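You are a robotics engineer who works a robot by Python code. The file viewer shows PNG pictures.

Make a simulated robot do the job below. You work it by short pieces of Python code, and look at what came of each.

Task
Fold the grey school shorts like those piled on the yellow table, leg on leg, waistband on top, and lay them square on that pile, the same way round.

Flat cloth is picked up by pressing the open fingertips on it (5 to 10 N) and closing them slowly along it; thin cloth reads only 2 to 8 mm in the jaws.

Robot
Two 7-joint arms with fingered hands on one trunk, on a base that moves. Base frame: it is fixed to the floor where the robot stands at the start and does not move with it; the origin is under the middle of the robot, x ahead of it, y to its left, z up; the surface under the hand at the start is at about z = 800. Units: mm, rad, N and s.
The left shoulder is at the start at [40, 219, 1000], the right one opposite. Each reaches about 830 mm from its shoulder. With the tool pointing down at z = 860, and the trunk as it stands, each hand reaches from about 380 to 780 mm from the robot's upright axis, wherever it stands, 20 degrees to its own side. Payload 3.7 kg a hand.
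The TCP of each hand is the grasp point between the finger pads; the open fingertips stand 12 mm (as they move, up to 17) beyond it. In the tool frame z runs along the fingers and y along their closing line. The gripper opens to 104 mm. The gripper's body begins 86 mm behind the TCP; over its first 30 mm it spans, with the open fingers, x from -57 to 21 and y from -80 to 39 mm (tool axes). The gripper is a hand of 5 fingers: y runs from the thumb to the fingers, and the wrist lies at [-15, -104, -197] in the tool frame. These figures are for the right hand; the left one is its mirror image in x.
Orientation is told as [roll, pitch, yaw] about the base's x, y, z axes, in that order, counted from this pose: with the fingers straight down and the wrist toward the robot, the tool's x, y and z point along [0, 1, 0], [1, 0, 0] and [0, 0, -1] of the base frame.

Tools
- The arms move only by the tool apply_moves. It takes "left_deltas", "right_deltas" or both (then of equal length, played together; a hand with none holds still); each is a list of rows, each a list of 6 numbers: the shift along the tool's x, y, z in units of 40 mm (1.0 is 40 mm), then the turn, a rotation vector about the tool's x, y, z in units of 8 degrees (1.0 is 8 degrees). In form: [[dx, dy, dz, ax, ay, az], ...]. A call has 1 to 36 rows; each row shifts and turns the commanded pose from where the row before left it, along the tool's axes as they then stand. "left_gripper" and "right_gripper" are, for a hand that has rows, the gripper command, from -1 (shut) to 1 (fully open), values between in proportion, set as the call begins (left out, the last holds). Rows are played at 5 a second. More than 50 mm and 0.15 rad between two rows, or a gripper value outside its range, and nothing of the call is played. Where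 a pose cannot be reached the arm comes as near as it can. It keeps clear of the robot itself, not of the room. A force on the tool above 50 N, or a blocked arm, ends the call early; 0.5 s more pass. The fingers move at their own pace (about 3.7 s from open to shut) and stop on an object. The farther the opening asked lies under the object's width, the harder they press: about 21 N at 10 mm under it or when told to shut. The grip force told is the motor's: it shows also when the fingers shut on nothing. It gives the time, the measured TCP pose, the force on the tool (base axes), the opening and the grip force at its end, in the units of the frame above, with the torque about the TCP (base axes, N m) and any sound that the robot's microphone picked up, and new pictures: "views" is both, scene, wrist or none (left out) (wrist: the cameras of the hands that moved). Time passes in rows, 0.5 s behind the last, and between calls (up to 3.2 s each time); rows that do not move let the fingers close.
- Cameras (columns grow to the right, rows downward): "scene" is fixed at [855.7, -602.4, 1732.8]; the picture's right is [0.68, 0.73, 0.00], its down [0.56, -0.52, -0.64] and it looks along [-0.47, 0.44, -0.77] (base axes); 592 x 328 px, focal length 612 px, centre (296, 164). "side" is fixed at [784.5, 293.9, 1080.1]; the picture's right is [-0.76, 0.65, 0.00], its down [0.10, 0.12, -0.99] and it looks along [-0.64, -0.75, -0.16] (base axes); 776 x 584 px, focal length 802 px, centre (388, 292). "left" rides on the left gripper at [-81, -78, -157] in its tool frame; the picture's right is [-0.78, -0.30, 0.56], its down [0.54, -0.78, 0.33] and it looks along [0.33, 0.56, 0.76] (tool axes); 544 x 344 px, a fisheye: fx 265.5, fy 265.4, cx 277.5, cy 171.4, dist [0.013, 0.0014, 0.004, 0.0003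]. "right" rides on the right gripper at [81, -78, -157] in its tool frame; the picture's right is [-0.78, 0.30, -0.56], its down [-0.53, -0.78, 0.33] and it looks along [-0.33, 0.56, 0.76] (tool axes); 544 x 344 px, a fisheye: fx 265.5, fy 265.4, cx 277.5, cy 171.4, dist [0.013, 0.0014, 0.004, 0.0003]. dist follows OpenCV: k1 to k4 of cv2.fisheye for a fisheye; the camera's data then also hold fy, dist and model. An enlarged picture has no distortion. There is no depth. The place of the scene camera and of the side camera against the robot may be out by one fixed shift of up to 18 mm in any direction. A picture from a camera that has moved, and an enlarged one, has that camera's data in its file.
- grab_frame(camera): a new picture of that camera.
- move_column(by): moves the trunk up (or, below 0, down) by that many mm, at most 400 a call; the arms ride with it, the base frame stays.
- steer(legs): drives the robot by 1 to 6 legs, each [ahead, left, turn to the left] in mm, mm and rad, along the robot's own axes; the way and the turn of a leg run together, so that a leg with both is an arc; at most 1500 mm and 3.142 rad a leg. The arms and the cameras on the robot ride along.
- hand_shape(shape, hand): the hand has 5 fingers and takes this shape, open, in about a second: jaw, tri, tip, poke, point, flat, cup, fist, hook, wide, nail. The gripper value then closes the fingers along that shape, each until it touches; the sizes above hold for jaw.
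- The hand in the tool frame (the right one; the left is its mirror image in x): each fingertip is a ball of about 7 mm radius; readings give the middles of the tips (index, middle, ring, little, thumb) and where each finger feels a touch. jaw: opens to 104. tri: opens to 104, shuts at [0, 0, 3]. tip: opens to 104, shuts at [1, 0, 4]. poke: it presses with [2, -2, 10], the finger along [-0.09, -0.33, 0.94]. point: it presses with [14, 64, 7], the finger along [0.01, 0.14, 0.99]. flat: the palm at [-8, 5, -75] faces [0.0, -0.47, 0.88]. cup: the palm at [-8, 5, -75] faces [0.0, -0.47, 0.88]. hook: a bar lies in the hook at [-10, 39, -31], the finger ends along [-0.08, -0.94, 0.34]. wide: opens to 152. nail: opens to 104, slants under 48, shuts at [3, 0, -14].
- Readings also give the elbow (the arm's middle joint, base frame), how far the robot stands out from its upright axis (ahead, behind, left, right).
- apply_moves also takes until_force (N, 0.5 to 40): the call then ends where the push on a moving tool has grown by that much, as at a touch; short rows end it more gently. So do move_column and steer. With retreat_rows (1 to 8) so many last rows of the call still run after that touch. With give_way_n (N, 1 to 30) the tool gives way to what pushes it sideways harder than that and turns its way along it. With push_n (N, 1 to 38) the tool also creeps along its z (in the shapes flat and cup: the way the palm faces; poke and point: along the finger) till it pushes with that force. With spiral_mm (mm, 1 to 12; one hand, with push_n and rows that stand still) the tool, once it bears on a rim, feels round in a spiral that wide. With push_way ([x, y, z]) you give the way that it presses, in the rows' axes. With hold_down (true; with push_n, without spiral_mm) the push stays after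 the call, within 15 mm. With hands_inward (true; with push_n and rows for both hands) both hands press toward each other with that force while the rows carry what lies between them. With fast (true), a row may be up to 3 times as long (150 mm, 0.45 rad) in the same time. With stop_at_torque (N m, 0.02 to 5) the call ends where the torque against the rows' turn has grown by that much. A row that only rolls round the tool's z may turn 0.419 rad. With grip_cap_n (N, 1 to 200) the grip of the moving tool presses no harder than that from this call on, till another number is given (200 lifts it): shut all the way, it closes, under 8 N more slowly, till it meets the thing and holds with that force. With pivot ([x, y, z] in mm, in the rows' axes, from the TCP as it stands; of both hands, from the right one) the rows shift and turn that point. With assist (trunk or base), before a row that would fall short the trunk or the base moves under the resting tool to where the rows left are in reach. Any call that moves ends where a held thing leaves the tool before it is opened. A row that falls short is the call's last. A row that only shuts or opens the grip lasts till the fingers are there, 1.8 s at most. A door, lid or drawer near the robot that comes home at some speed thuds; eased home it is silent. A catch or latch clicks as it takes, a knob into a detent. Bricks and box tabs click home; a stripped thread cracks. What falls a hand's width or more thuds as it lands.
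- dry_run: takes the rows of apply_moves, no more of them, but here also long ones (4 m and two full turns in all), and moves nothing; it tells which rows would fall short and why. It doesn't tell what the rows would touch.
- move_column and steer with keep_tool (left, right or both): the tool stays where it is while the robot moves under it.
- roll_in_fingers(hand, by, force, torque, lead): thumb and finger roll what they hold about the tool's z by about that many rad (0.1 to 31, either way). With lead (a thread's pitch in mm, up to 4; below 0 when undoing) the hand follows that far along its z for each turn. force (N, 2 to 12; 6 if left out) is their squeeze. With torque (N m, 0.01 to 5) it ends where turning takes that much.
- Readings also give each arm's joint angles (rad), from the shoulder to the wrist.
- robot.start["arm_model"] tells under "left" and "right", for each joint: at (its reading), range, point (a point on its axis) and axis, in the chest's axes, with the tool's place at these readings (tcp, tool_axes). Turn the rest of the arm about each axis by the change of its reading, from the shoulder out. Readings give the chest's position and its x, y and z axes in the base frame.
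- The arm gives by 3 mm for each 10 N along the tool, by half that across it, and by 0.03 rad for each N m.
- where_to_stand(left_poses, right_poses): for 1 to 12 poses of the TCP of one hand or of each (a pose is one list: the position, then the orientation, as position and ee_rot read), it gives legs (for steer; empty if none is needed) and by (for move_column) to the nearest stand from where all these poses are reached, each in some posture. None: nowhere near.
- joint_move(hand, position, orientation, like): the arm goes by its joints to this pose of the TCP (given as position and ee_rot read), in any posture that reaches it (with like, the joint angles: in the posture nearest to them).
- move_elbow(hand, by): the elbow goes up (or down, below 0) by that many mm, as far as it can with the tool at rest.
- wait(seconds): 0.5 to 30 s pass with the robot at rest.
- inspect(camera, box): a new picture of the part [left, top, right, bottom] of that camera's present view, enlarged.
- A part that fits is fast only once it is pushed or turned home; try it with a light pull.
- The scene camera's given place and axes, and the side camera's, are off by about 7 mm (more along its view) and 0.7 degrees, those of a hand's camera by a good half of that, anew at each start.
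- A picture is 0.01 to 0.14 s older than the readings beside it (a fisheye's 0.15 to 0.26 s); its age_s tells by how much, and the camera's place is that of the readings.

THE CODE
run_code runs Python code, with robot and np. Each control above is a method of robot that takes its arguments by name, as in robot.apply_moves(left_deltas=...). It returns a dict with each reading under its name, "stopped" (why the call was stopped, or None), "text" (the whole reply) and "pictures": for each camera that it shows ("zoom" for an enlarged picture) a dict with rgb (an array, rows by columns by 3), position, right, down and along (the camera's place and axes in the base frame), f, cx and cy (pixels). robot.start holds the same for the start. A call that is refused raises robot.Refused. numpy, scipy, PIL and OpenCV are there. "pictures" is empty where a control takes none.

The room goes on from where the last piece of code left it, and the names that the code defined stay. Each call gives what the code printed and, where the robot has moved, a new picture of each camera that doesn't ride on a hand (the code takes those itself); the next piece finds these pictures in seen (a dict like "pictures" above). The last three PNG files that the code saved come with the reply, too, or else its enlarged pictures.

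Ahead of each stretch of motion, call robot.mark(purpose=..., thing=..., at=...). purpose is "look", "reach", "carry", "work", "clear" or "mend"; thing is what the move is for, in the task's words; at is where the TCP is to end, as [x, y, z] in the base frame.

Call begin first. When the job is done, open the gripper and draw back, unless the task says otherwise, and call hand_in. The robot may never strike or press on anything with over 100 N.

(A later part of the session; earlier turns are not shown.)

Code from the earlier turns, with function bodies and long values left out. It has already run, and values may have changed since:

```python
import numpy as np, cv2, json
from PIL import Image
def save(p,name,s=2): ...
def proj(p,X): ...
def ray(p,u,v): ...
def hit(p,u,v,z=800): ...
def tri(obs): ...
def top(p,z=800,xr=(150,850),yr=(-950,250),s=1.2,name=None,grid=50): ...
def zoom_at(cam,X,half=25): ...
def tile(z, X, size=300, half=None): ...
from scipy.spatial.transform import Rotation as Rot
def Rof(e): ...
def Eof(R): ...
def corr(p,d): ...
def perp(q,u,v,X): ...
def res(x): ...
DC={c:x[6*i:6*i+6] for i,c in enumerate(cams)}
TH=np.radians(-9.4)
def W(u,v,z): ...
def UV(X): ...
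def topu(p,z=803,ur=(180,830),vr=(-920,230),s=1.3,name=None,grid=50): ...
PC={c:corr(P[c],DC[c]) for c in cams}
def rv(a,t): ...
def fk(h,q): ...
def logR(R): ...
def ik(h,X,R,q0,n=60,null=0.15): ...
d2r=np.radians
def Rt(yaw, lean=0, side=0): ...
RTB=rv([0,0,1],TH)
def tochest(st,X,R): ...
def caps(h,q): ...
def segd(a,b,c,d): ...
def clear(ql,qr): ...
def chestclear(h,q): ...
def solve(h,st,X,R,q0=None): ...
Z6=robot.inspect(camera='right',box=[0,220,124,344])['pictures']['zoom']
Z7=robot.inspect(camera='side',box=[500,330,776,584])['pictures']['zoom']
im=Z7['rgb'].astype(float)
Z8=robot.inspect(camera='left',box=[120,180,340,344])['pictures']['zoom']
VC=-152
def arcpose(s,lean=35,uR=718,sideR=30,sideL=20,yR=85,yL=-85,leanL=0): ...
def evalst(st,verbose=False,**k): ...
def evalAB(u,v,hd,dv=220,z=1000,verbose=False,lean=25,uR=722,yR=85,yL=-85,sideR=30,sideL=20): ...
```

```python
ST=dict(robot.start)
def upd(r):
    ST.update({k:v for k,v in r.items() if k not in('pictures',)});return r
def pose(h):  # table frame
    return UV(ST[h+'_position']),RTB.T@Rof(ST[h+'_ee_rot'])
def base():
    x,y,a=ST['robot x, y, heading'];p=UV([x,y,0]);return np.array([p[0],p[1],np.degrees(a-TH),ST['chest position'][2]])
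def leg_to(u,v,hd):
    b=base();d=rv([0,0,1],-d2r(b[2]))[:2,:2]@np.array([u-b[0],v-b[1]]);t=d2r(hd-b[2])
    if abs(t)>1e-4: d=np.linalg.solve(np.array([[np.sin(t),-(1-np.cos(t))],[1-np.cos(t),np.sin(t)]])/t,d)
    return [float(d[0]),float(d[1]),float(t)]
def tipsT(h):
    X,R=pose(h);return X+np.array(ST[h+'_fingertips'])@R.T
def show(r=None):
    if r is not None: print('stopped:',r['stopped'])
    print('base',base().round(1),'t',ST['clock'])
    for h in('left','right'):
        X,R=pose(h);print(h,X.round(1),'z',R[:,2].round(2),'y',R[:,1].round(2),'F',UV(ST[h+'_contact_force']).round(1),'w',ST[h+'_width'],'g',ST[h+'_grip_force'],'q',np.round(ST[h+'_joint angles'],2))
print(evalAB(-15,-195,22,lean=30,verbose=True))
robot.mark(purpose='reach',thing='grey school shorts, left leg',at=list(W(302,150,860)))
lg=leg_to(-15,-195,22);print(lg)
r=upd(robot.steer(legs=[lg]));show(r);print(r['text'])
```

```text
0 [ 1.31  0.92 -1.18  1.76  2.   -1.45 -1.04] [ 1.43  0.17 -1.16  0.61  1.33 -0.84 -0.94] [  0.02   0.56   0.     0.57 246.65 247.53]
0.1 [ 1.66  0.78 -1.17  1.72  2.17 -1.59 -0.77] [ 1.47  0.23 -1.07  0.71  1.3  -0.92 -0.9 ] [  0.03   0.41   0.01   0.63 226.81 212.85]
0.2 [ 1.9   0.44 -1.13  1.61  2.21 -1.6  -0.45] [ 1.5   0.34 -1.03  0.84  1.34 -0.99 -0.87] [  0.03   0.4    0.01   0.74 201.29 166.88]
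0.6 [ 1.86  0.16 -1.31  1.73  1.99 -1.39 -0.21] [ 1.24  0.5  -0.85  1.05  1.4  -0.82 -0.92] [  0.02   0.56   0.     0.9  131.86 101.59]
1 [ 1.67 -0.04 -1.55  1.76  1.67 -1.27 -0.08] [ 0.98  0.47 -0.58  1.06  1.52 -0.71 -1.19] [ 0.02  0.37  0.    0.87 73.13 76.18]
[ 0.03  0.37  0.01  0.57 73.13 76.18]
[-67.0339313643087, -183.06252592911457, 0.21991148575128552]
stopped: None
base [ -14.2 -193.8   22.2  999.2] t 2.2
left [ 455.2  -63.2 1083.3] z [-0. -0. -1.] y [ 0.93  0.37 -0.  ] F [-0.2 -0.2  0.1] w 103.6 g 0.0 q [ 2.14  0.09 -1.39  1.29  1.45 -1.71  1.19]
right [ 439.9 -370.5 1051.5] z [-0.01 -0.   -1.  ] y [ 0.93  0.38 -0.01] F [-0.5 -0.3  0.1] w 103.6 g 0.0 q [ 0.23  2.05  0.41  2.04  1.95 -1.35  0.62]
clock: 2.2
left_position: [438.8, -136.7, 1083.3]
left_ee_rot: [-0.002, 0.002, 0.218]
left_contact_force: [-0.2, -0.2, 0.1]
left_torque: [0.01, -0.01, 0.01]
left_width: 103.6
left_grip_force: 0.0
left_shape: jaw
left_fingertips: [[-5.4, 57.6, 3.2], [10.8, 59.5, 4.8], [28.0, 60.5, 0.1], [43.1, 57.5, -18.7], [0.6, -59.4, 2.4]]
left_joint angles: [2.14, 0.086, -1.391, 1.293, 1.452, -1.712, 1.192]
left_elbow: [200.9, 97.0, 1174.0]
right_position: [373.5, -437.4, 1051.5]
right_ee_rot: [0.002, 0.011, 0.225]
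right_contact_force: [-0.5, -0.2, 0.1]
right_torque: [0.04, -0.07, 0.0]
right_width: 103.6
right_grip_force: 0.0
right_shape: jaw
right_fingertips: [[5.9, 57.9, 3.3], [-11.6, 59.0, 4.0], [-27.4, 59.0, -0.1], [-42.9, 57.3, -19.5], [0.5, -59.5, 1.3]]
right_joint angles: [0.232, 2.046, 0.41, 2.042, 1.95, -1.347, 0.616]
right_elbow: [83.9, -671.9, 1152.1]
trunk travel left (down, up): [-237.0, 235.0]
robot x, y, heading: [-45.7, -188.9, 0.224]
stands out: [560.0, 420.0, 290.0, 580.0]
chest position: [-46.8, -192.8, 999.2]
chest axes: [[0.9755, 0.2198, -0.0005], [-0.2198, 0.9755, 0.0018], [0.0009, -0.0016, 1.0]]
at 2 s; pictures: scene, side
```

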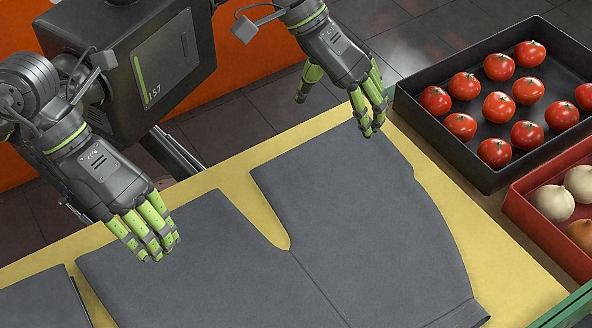

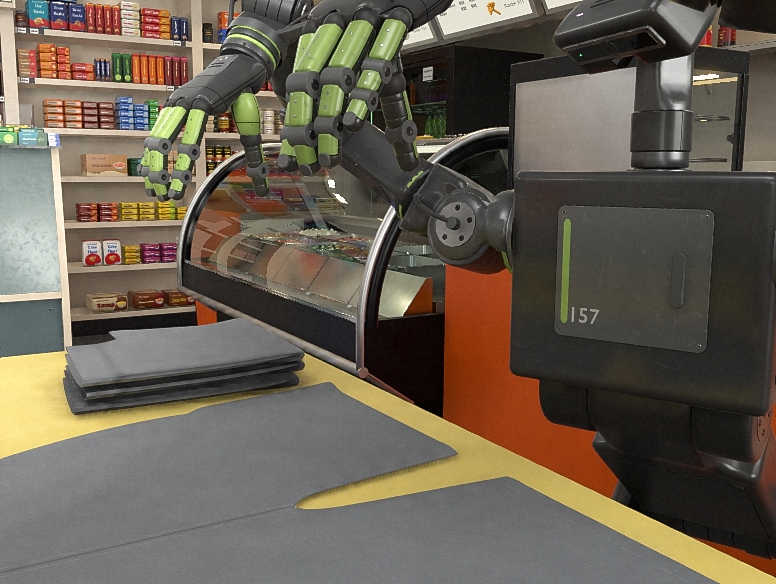

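```python
from scipy.interpolate import PchipInterpolator
def rows_from(X0,R0_,poses):
    out=[];X,R=np.array(X0,float),R0_
    for Xn,Rn in poses:
        out.append([float(a) for a in np.concatenate([R.T@(Xn-X)/40,logR(R.T@Rn)/d2r(8)])]);X,R=np.array(Xn,float),Rn
    return out
def ease(n,k=0.6):
    t=np.arange(1,n+1)/n;return (1-k)*t+k*(3*t**2-2*t**3)
def slerp(Ra,Rb,s): return Ra@Rot.from_rotvec(Rot.from_matrix(Ra.T@Rb).as_rotvec()*s).as_matrix()
def bez(pts,s):
    p=[np.array(a,float) for a in pts]
    while len(p)>1:p=[a+(b-a)*s for a,b in zip(p[:-1],p[1:])]
    return p[0]
def curve(h,ctrl,Rend,n,k=0.6,rs=1.0):
    X,R=pose(h);return [(bez([X]+list(ctrl),s),slerp(R,Rend,min(1,s/rs))) for s in ease(n,k)]
def mk(L=None,R=None):
    a={}
    if L is not None:a['left_deltas']=rows_from(*pose('left'),L)
    if R is not None:a['right_deltas']=rows_from(*pose('right'),R)
    for k,v in a.items():
        v=np.array(v);print(k,len(v),'max step',(np.linalg.norm(v[:,:3],axis=1).max()*40).round(1),(np.linalg.norm(v[:,3:],axis=1).max()*d2r(8)).round(3))
    return a
def simpath(L,R,st=None):
    st=base() if st is None else st;ql=np.array(ST['left_joint angles']);qr=np.array(ST['right_joint angles']);o=[]
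    for a,b in zip(L,R):
        ql,el,ml=solve('left',st,*a,ql);qr,er,mr=solve('right',st,*b,qr);o.append([el,ml,er,mr,clear(ql,qr),chestclear('left',ql),chestclear('right',qr)])
    o=np.array(o);print('errL %.0f marL %.2f errR %.0f marR %.2f clear %.0f chest %.0f %.0f'%(o[:,0].max(),o[:,1].min(),o[:,2].max(),o[:,3].min(),o[:,4].min(),o[:,5].min(),o[:,6].min()),ql.round(2),qr.round(2))
def grip(w): return float(2*w/104-1)
# crate rim
print('crate rim',[ (z,UV(hit(PC['scene'],397,83,z)).round(0),UV(hit(PC['scene'],496,172,z)).round(0)) for z in(820,850,880)])
print(tri([(PC['scene'],496,172),(corr(Z8,DC['left']),585/1.6,297/1.6)]))
RL1=Rt(-88,0,-2);RR1=Rt(86,32,0)
L=curve('left',[[330,120,1030],[302,149,862]],RL1,20,rs=0.95);R=curve('right',[[620,-60,1030],[720,26,862]],RR1,20,rs=0.95)
a=mk(L,R);simpath(L,R)
print(robot.dry_run(**a)['text'])
```

```text
crate rim [(820, array([261., 266., 820.]), array([555., 257., 820.])), (850, array([283., 242., 850.]), array([568., 233., 850.])), (880, array([306., 218., 880.]), array([580., 209., 880.]))]
(array([590.675, 149.112, 825.256]), [np.float64(7.0), np.float64(7.0)])
left_deltas 20 max step 23.0 0.131
right_deltas 20 max step 35.9 0.084
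errL 0 marL 0.41 errR 346 marR 0.02 clear 99 chest 156 181 [ 1.42  0.92 -1.18  1.64  2.13 -1.58 -1.13] [-1.13  2.55  1.03  0.97  2.03 -0.49 -0.7 ]
right hand would fall short: row 12, 13, 14, 15, 16, 17, 18, 19, 20 (row 12: joint 1, 2 at its end (1 is at the shoulder); short by 27.0 mm and 0.07 rad; another posture of the arm reaches the last pose; with assist the robot looks for a place from which the rows are in reach)
left fingertips at the last pose, as now bent (base frame): [[308.0, 42.0, 862.0], [325.0, 38.0, 861.0], [342.0, 35.0, 865.0], [357.0, 37.0, 884.0], [329.0, 157.0, 859.0]]
right fingertips at the last pose, as now bent (base frame): [[724.0, -34.0, 859.0], [739.0, -37.0, 868.0], [751.0, -40.0, 880.0], [753.0, -43.0, 904.0], [702.0, -149.0, 859.0]]
at 2 s; pictures: scene, side
```

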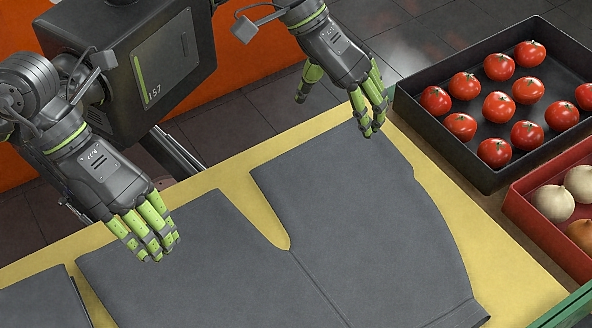

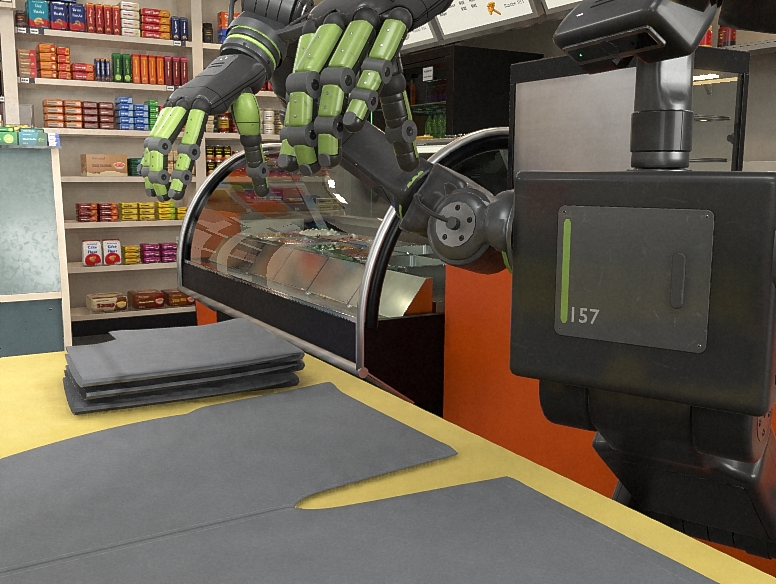

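```python
XRh=np.array([716,22,885.])
st=base()
qg,e,m=solve('right',st,XRh,RR1,[1.43,0.17,-1.16,0.61,1.33,-0.84,-0.94]);print(qg,e,m)
q0=np.array(ST['right_joint angles']);qlh=np.array([1.42,0.92,-1.18,1.64,2.13,-1.58,-1.13])
def fromchest(st,X): return rv([0,0,1],d2r(st[2]))@X+[st[0],st[1],st[3]]
for s in np.linspace(0,1,11):
    q=q0+(qg-q0)*s;x,r,p,a_=fk('right',q);print(round(s,1),fromchest(st,x).round(0),'elbow',fromchest(st,p[3]).round(0),'wrist',fromchest(st,p[5]).round(0),round(clear(qlh,q)))
print(robot.dry_run(left_deltas=a['left_deltas'])['text'])
```

```text
[ 1.545  0.118 -1.125  0.585  1.288 -0.936 -0.911] 0.0357474135147232 0.5198294701420032
0.0 [ 439. -364. 1053.] elbow [ 194. -644. 1153.] wrist [ 350. -416. 1252.] 318
0.1 [ 491. -404. 1057.] elbow [ 205. -666. 1095.] wrist [ 392. -490. 1238.] 318
0.2 [ 542. -434. 1036.] elbow [ 227. -671. 1037.] wrist [ 438. -546. 1199.] 318
0.3 [ 593. -441.  996.] elbow [ 257. -658.  985.] wrist [ 488. -573. 1144.] 318
0.4 [ 640. -419.  948.] elbow [ 293. -629.  944.] wrist [ 541. -564. 1087.] 318
0.5 [ 679. -367.  901.] elbow [ 332. -586.  918.] wrist [ 591. -520. 1038.] 318
0.6 [ 707. -293.  865.] elbow [ 367. -532.  907.] wrist [ 631. -449. 1006.] 318
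0.7 [ 722. -207.  844.] elbow [ 396. -471.  913.] wrist [ 656. -360.  993.] 318
0.8 [ 726. -121.  839.] elbow [ 414. -405.  933.] wrist [ 662. -263. 1000.] 318
0.9 [723. -44. 852.] elbow [ 418. -340.  964.] wrist [ 649. -169. 1023.] 305
1.0 [716.  22. 885.] elbow [ 406. -278. 1001.] wrist [ 618.  -83. 1056.] 248
every row is in reach
left fingertips at the last pose, as now bent (base frame): [[308.0, 42.0, 862.0], [325.0, 38.0, 861.0], [342.0, 35.0, 865.0], [357.0, 37.0, 884.0], [329.0, 157.0, 859.0]]
at 2 s; pictures: scene, side
```

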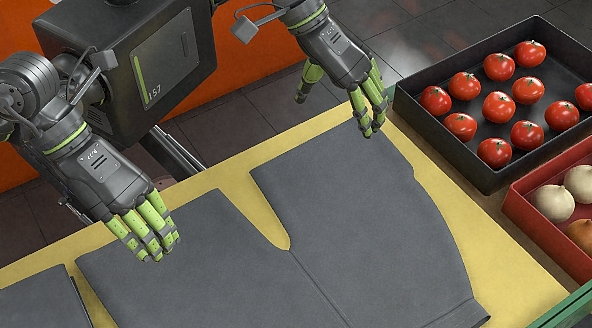

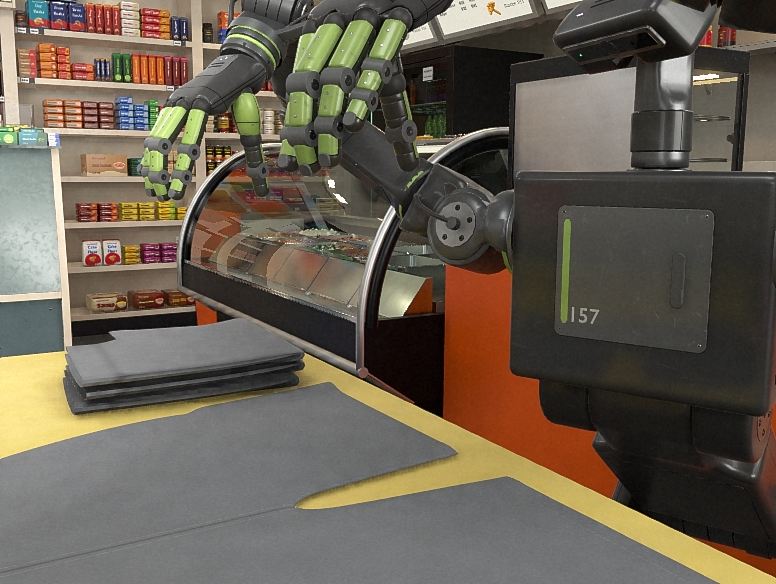

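```python
ql0=np.array(ST['left_joint angles'])
for Xi,Ri in[([620,-260,1030],Rt(50,15,0)),([640,-220,1020],Rt(60,20,0)),([600,-300,1040],Rt(45,12,0))]:
    qg,e,m=solve('right',st,Xi,Ri,[1.43,0.6,-1.16,1.2,1.33,-0.84,-0.3]);print(qg,e,m)
    o=[]
    for s in np.linspace(0,1,11):
        q=q0+(qg-q0)*s;x,r,p,a_=fk('right',q);o.append([fromchest(st,x)[2],fromchest(st,p[3])[2],clear(ql0,q),np.linalg.norm(np.cross(fromchest(st,x)-Xi,pose('right')[0]-Xi))/np.linalg.norm(pose('right')[0]-Xi)])
    print(np.array(o).T.round(0))
```

```text
[ 1.783  1.    -1.183  1.569  1.443 -1.338  0.031] 4.69282571294383e-05 0.6695532728770637
[[1053. 1053. 1045. 1032. 1018. 1005.  997.  995. 1000. 1011. 1030.]
 [1153. 1119. 1084. 1052. 1024. 1004.  993.  992. 1001. 1020. 1048.]
 [ 122.  154.  184.  205.  216.  216.  205.  185.  159.  128.   97.]
 [   7.   32.   61.   83.   95.   98.   92.   77.   56.   30.    0.]]
[ 1.71   0.896 -1.135  1.49   1.416 -1.276 -0.165] 0.009078840226322235 0.7313756325698657
[[1053. 1053. 1044. 1029. 1013.  998.  988.  985.  989. 1001. 1020.]
 [1153. 1116. 1079. 1045. 1016.  994.  983.  981.  991. 1010. 1039.]
 [ 122.  156.  187.  209.  221.  221.  210.  189.  163.  133.  103.]
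 [   6.   34.   66.   90.  104.  109.  103.   87.   64.   34.    0.]]
[ 1.837  1.094 -1.191  1.62   1.491 -1.409  0.098] 5.908792555747429e-05 0.5985950113046254
[[1053. 1054. 1047. 1036. 1024. 1013. 1006. 1005. 1010. 1022. 1040.]
 [1153. 1121. 1089. 1058. 1032. 1013. 1002. 1000. 1008. 1025. 1051.]
 [ 122.  153.  182.  204.  216.  217.  208.  190.  166.  137.  107.]
 [   7.   30.   58.   78.   88.   90.   84.   70.   50.   27.    0.]]
at 2 s; pictures: none, as the robot has not moved
```

```python
Xi,Ri=np.array([640,-220,1020.]),Rt(60,20,0)
qg,e,m=solve('right',st,Xi,Ri,[1.43,0.6,-1.16,1.2,1.33,-0.84,-0.3])
robot.mark(purpose='reach',thing='grey school shorts, waistband corner and hem corner of the left leg',at=list(W(720,26,858)))
r=upd(robot.joint_move(hand='right',position=[float(v) for v in W(*Xi)],orientation=[float(v) for v in Eof(RTB@Ri)],like=[float(v) for v in qg]));show(r)
L=curve('left',[[330,120,1030],[302,149,856]],RL1,20,rs=0.95);R=curve('right',[[700,0,980],[720,26,856]],RR1,20,rs=0.95)
a=mk(L,R);simpath(L,R)
d=robot.dry_run(**a)['text'];print(d)
if 'fall short' not in d:
    r=upd(robot.apply_moves(**a,left_gripper=grip(50),right_gripper=grip(50),views='wrist'));show(r)
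    for h in('left','right'): print(tipsT(h).round(0));save(r['pictures'][h],h+'.png',2.2)
```

```text
stopped: None
base [ -14.3 -193.7   22.2 1000. ] t 6.4
left [ 455.8  -63.3 1082.9] z [-0. -0. -1.] y [ 0.93  0.37 -0.  ] F [-0.4  0.1 -0.2] w 103.6 g 0.1 q [ 2.14  0.09 -1.39  1.3   1.45 -1.71  1.2 ]
right [ 639.5 -220.  1020.5] z [ 0.34  0.   -0.94] y [0.47 0.87 0.17] F [-0.2 -0.2  0.3] w 103.6 g 0.1 q [ 1.76  0.89 -1.21  1.49  1.44 -1.25 -0.14]
left_deltas 20 max step 23.1 0.131
right_deltas 20 max step 21.9 0.034
errL 0 marL 0.41 errR 0 marR 0.49 clear 104 chest 156 209 [ 1.41  0.92 -1.18  1.64  2.12 -1.57 -1.14] [ 1.5   0.09 -1.11  0.53  1.28 -0.89 -0.95]
every row is in reach
left fingertips at the last pose, as now bent (base frame): [[308.0, 42.0, 856.0], [325.0, 38.0, 855.0], [341.0, 35.0, 859.0], [357.0, 37.0, 878.0], [329.0, 157.0, 853.0]]
right fingertips at the last pose, as now bent (base frame): [[724.0, -35.0, 852.0], [739.0, -37.0, 860.0], [751.0, -40.0, 872.0], [753.0, -44.0, 896.0], [703.0, -150.0, 852.0]]
stopped: None
base [ -14.3 -193.7   22.2  998.5] t 11.5
left [300.9 149.7 857.5] z [-0.   -0.04 -1.  ] y [ 0.04 -1.    0.04] F [0. 0. 0.] w 49.6 g 0.0 q [ 1.35  0.92 -1.08  1.65  2.09 -1.62 -1.12]
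right [720.3  25.7 855.5] z [ 0.53 -0.   -0.85] y [0.06 1.   0.03] F [0.  0.3 0.3] w 50.4 g 0.1 q [ 1.54  0.09 -1.24  0.51  1.4  -0.86 -0.96]
[[297. 118. 855.]
 [313. 118. 854.]
 [330. 118. 859.]
 [345. 117. 871.]
 [300. 182. 854.]]
[[719.  58. 850.]
 [733.  57. 860.]
 [745.  56. 871.]
 [751.  58. 889.]
 [721.  -6. 852.]]
at 11 s; pictures: scene, side, left.png, right.png
```

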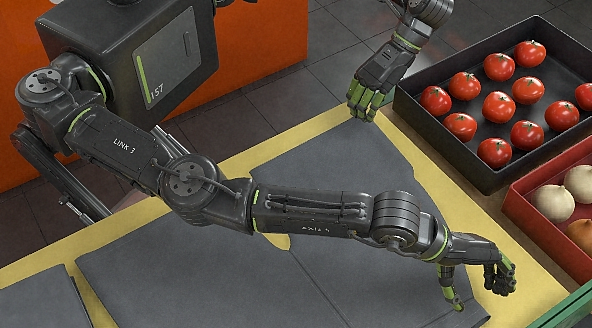

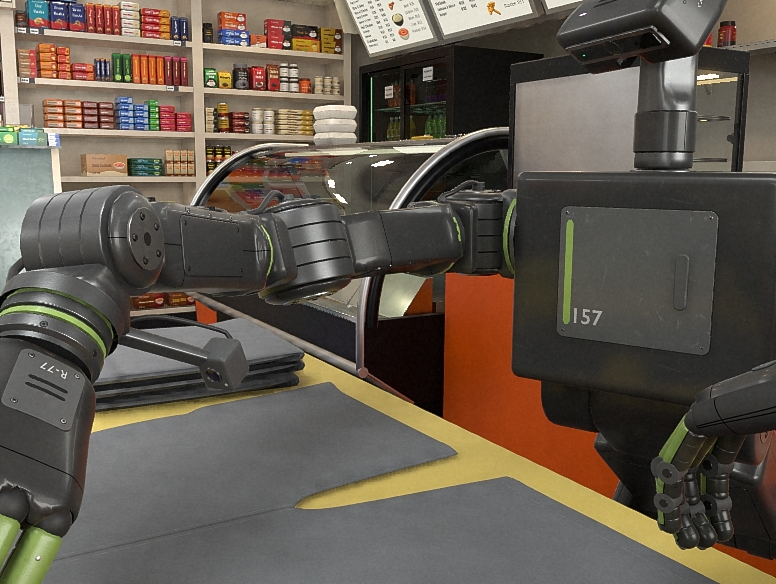

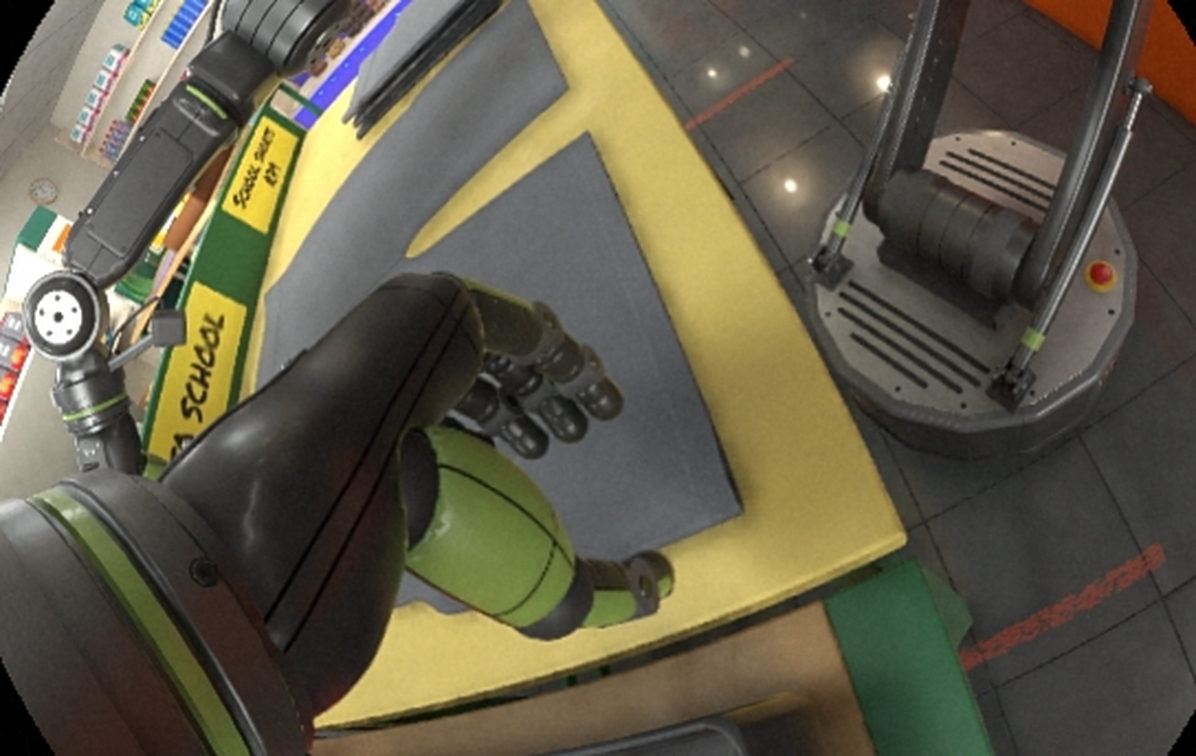

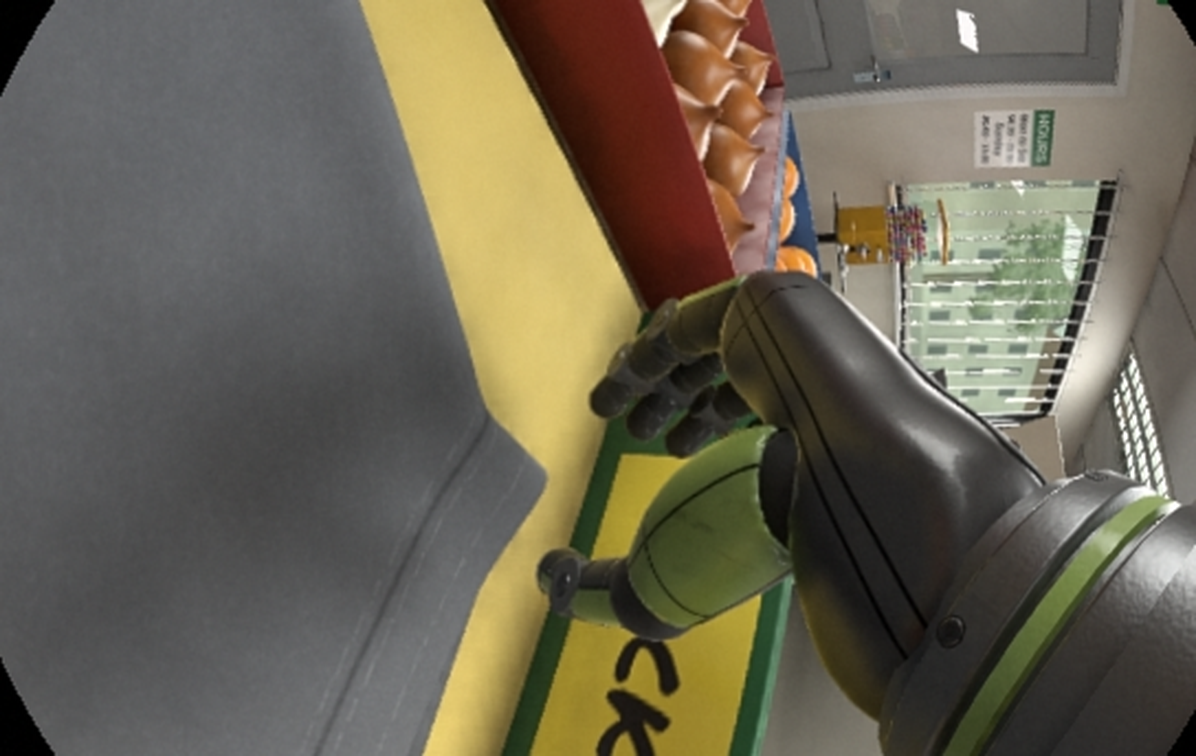

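```python
def cam(c):
    p=robot.grab_frame(camera=c)['pictures'][c]
    return corr(p,DC[c]) if c in('scene','side') else p
def marks(im,pts,ur,vr,s,col=(255,0,0),rad=7):
    for t in pts: cv2.circle(im,(int(round((vr[1]-t[1])*s)),int(round((ur[1]-t[0])*s))),int(rad*s),col,1)
    return im
pl,pr=cam('left'),cam('right')
ur,vr=(220,420),(40,240);a_=marks(topu(pl,805,ur,vr,3.5,grid=20),tipsT('left'),ur,vr,3.5)
ur,vr=(620,820),(-80,120);b_=marks(topu(pr,807,ur,vr,3.5,grid=20),tipsT('right'),ur,vr,3.5)
Image.fromarray(np.hstack([a_,b_])).save('t1.png')
```

```text
at 11 s; pictures: t1.png
```

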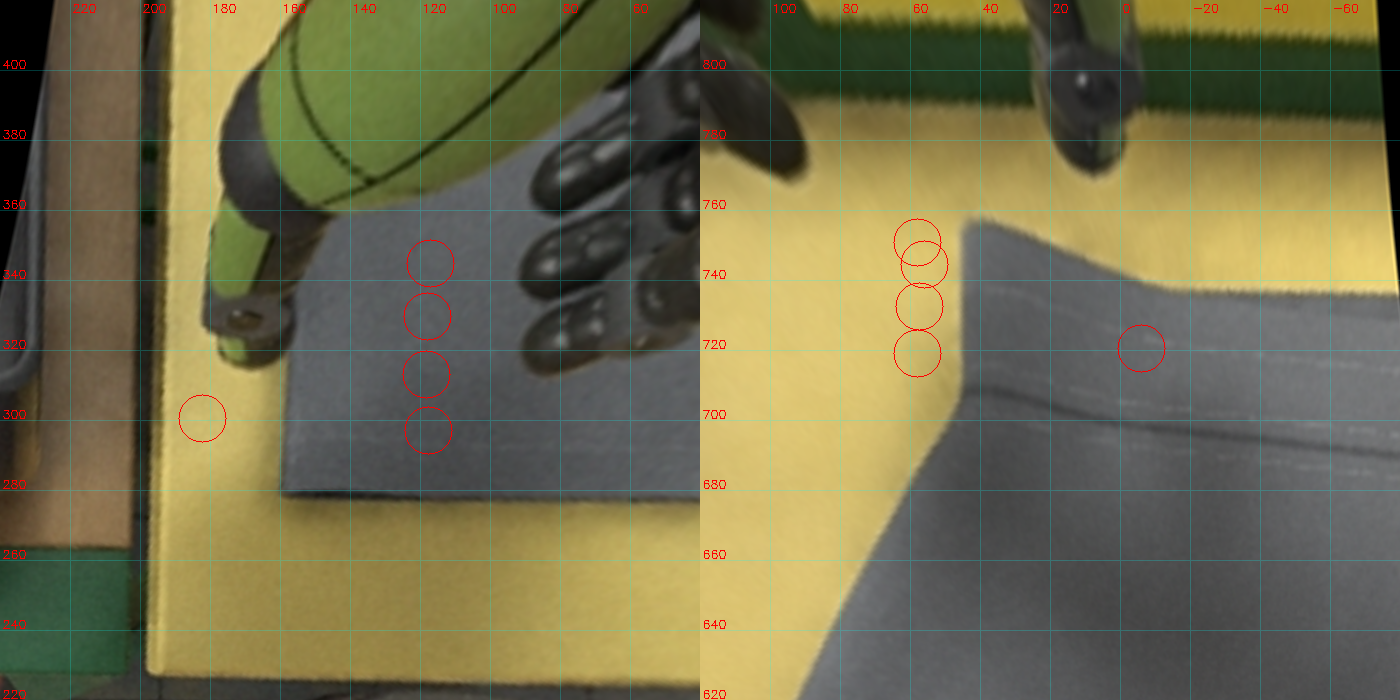

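```python
L=curve('left',[[304,143,845],[304,143,822]],RL1,4,k=0.3);R=curve('right',[[716,28,845],[715,28,822]],RR1,4,k=0.3)
robot.mark(purpose='reach',thing='grey school shorts, waistband corner and hem corner of the left leg',at=list(W(304,143,813)))
r=upd(robot.apply_moves(**mk(L,R)));show(r)
Z=lambda n:[[0.]*6 for i in range(n)]
r=upd(robot.apply_moves(left_deltas=Z(7),right_deltas=Z(7),push_n=7,views='wrist'));show(r)
print(r['text'])
for h in('left','right'): print(tipsT(h).round(0));save(r['pictures'][h],h+'.png',2.2)
```

```text
left_deltas 4 max step 10.8 0.002
right_deltas 4 max step 10.4 0.001
stopped: None
base [ -14.3 -193.7   22.2  998.5] t 12.7
left [303.9 142.6 821.4] z [ 0.   -0.03 -1.  ] y [ 0.03 -1.    0.03] F [-0.1  0.1  0. ] w 49.6 g 0.1 q [ 1.28  0.91 -1.1   1.67  2.04 -1.56 -1.15]
right [715.   27.5 822.1] z [ 0.53  0.   -0.85] y [0.06 1.   0.04] F [-0.4  0.2  0.4] w 50.4 g 0.1 q [ 1.48  0.12 -1.25  0.6   1.36 -0.8  -0.9 ]
stopped: None
base [ -14.3 -193.7   22.2  998.7] t 14.6
left [303.9 142.9 814.9] z [ 0.01 -0.03 -1.  ] y [ 0.03 -1.    0.03] F [0.2 0.3 6.3] w 49.6 g 0.1 q [ 1.26  0.91 -1.1   1.66  2.03 -1.55 -1.17]
right [722.1  29.1 812. ] z [ 0.53  0.   -0.85] y [0.06 1.   0.04] F [-2.  -0.   5.5] w 51.2 g 0.0 q [ 1.47  0.06 -1.22  0.46  1.39 -0.78 -1.01]
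clock: 14.6
left_position: [323.2, 91.3, 814.9]
left_ee_rot: [0.005, -0.035, -1.704]
left_contact_force: [0.3, 0.3, 6.3]
left_mean force: [0.14, 0.29, 4.49]
left_torque: [-0.07, -0.03, 0.03]
left_width: 49.6
left_grip_force: 0.1
left_shape: jaw
left_fingertips: [[-5.0, 31.7, 4.0], [11.0, 31.6, 4.7], [27.4, 32.7, -0.5], [42.7, 34.6, -12.1], [0.9, -32.8, 2.5]]
left_touch: [-, -, -, -, [-4.2, -36.9, 11.8]]
left_joint angles: [1.262, 0.909, -1.1, 1.663, 2.033, -1.548, -1.168]
left_elbow: [86.8, 308.9, 943.7]
right_position: [717.2, -89.2, 812.0]
right_ee_rot: [-0.562, -0.042, 1.349]
right_contact_force: [-2.0, 0.3, 5.5]
right_mean force: [-0.78, 0.03, 2.22]
right_torque: [-0.14, 0.09, -0.06]
right_width: 51.2
right_grip_force: 0.0
right_shape: jaw
right_fingertips: [[6.0, 31.9, 4.2], [-10.6, 32.4, 2.8], [-26.6, 32.2, 0.0], [-41.4, 35.0, -12.2], [0.0, -32.6, 3.5]]
right_touch: [[10.0, 33.7, 12.0], -, -, -, -]
right_joint angles: [1.468, 0.061, -1.222, 0.461, 1.393, -0.778, -1.007]
right_elbow: [348.8, -327.1, 973.1]
left joints allow a turn about the tool's z of: [2.094, -3.665]
right joints allow a turn about the tool's z of: [0.0, 0.0]
trunk travel left (down, up): [-237.0, 235.0]
robot x, y, heading: [-45.7, -188.8, 0.224]
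stands out: [820.0, 420.0, 540.0, 290.0]
chest position: [-47.0, -189.8, 998.7]
chest axes: [[0.9755, 0.2199, -0.0009], [-0.2199, 0.9755, -0.0011], [0.0006, 0.0013, 1.0]]
[[300. 111. 812.]
 [316. 111. 811.]
 [332. 111. 817.]
 [348. 110. 828.]
 [304. 176. 811.]]
[[721.  61. 807.]
 [734.  61. 817.]
 [746.  59. 828.]
 [753.  61. 846.]
 [722.  -3. 808.]]
at 15 s; pictures: scene, side, left.png, right.png
```

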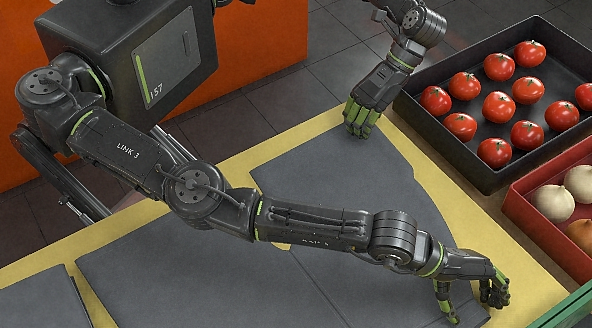

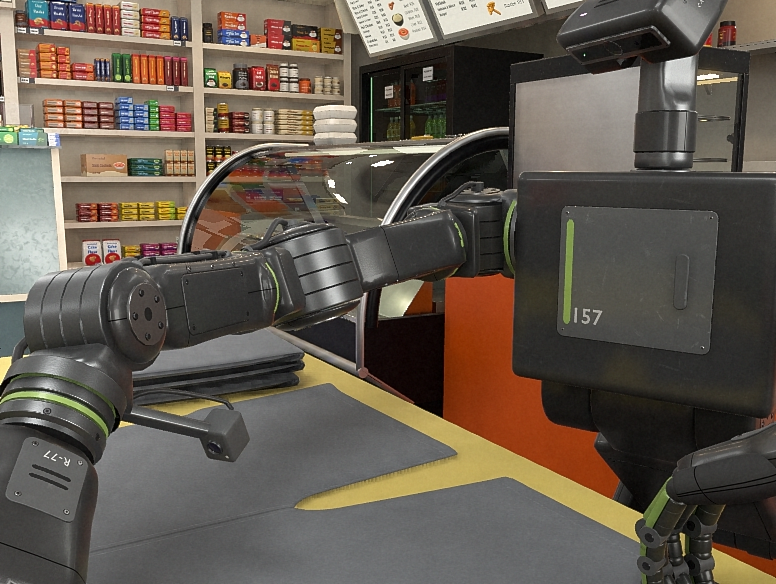

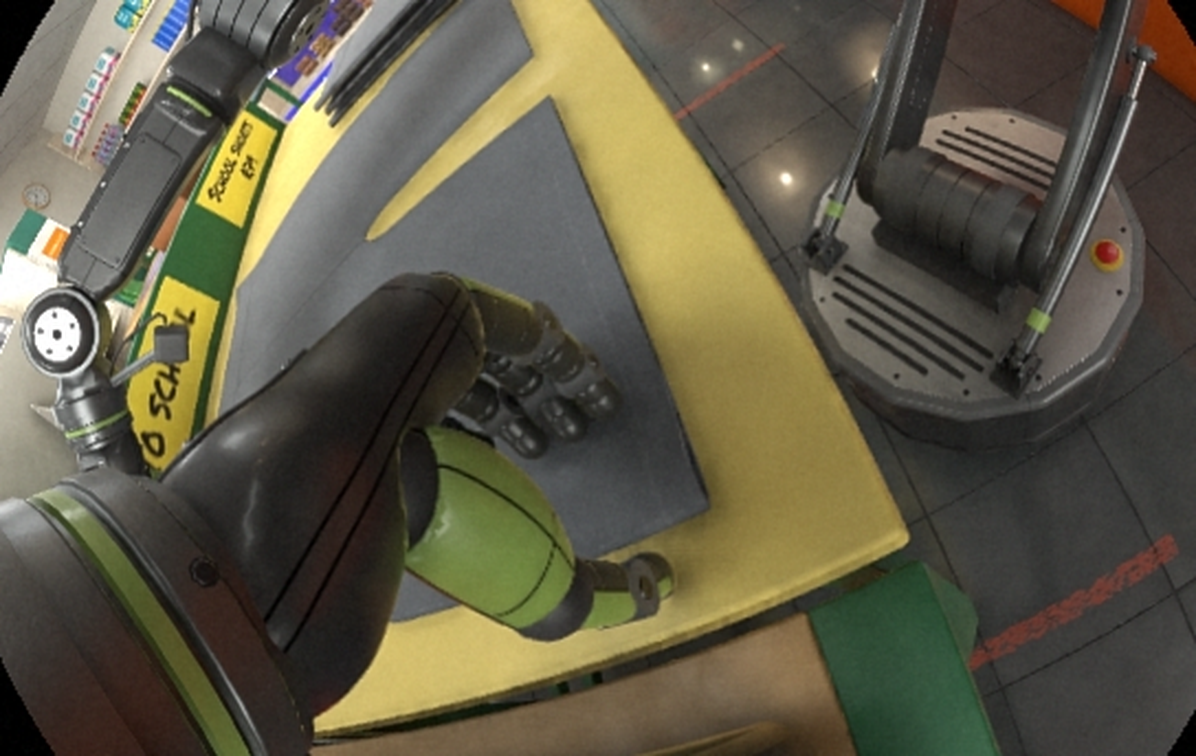

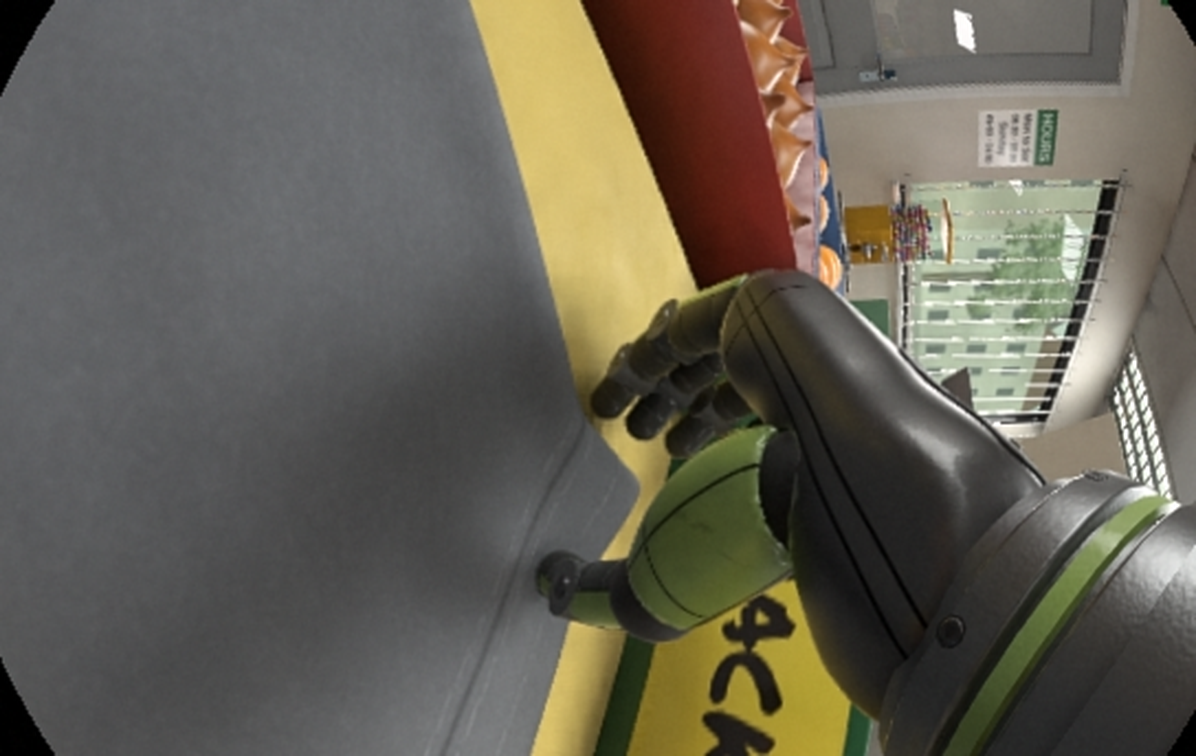

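```python
robot.mark(purpose='work',thing='grey school shorts, pinch the outer edge of the left leg',at=list(W(304,143,814)))
r=upd(robot.apply_moves(left_deltas=Z(12),right_deltas=Z(12),left_gripper=-1,right_gripper=-1,push_n=7,views='wrist'));show(r)
print({k:ST.get(k) for k in('left_touch','right_touch')})
for h in('left','right'): print(tipsT(h).round(0))
def zoomhand(h,box=None):
    box=box or ([190,120,370,300] if h=='left' else [174,120,354,300])
    return robot.inspect(camera=h,box=box)['pictures']['zoom']
Image.fromarray(np.hstack([zoomhand('left')['rgb'],zoomhand('right')['rgb']]).astype(np.uint8)).save('t1.png')
```

```text
stopped: None
base [ -14.3 -193.7   22.2  998.7] t 19.3
left [304.8 142.2 815.9] z [ 0.01 -0.03 -1.  ] y [ 0.03 -1.    0.03] F [ 2.2 -0.6  6.7] w 0.0 g 20.7 q [ 1.26  0.91 -1.1   1.66  2.03 -1.55 -1.17]
right [722.3  29.9 813.6] z [ 0.54  0.01 -0.84] y [0.06 1.   0.05] F [-1.8  0.2  7.5] w 0.0 g 21.3 q [ 1.47  0.06 -1.22  0.46  1.39 -0.78 -1.01]
{'left_touch': [None, None, None, None, [-4.2, -36.9, 11.8]], 'right_touch': [[10.2, 7.2, 11.8], None, None, None, None]}
[[299. 135. 814.]
 [315. 136. 812.]
 [333. 142. 815.]
 [348. 141. 828.]
 [303. 150. 812.]]
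[[720.  35. 806.]
 [735.  34. 814.]
 [746.  28. 827.]
 [752.  28. 845.]
 [725.  21. 810.]]
at 19 s; pictures: scene, side, t1.png
```

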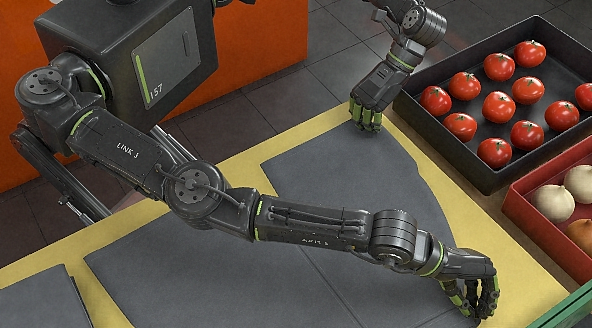

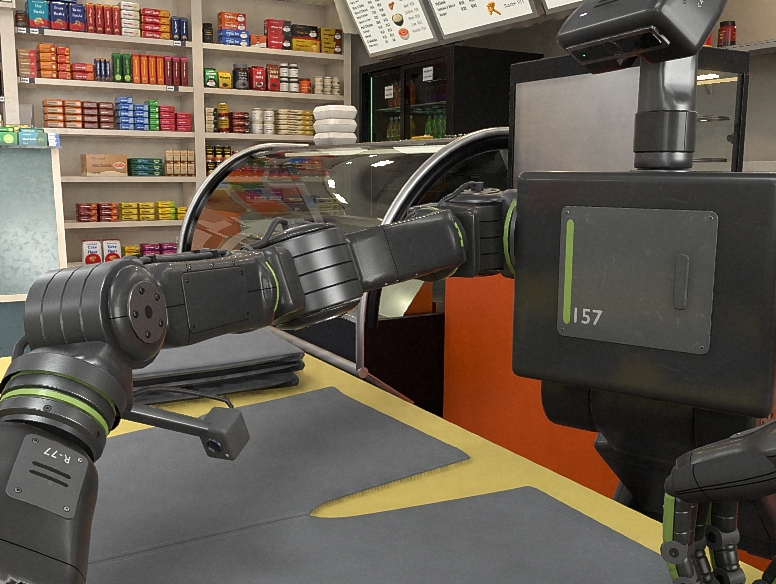

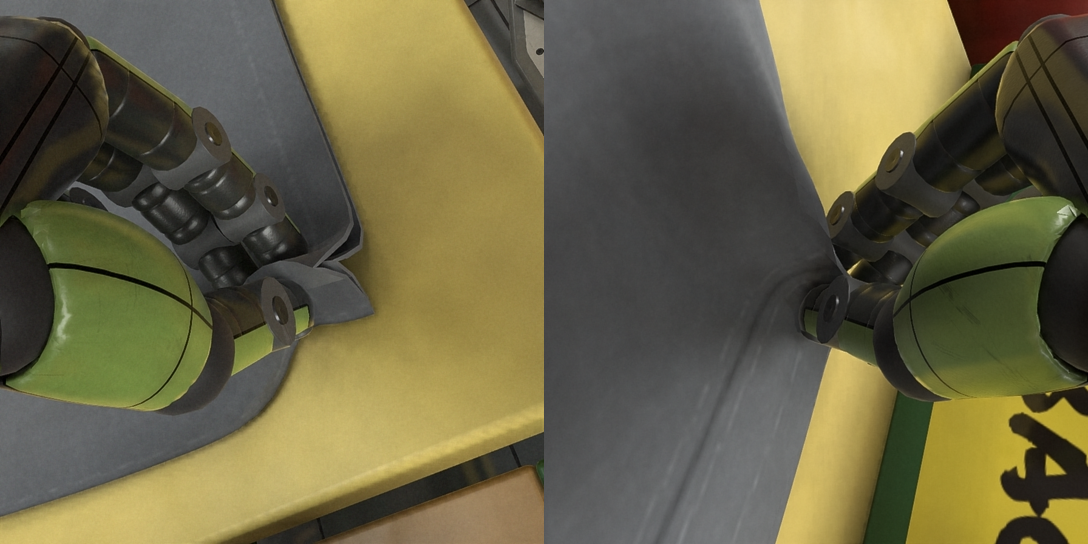

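```python
topu(cam('scene'),803,vr=(-620,230),name='t1.png');topu(cam('side'),803,vr=(-620,230),name='t2.png')
a_=zoomhand('right',[230,160,320,270]);b_=robot.inspect(camera='scene',box=[430,260,530,328])['pictures']['zoom']
M=np.zeros((544,544+592,3),np.uint8);M[:a_['rgb'].shape[0],:a_['rgb'].shape[1]]=a_['rgb'];M[:328,544:]=b_['rgb'];Image.fromarray(M).save('t3.png')
```

```text
at 19 s; pictures: t1.png, t2.png, t3.png
```

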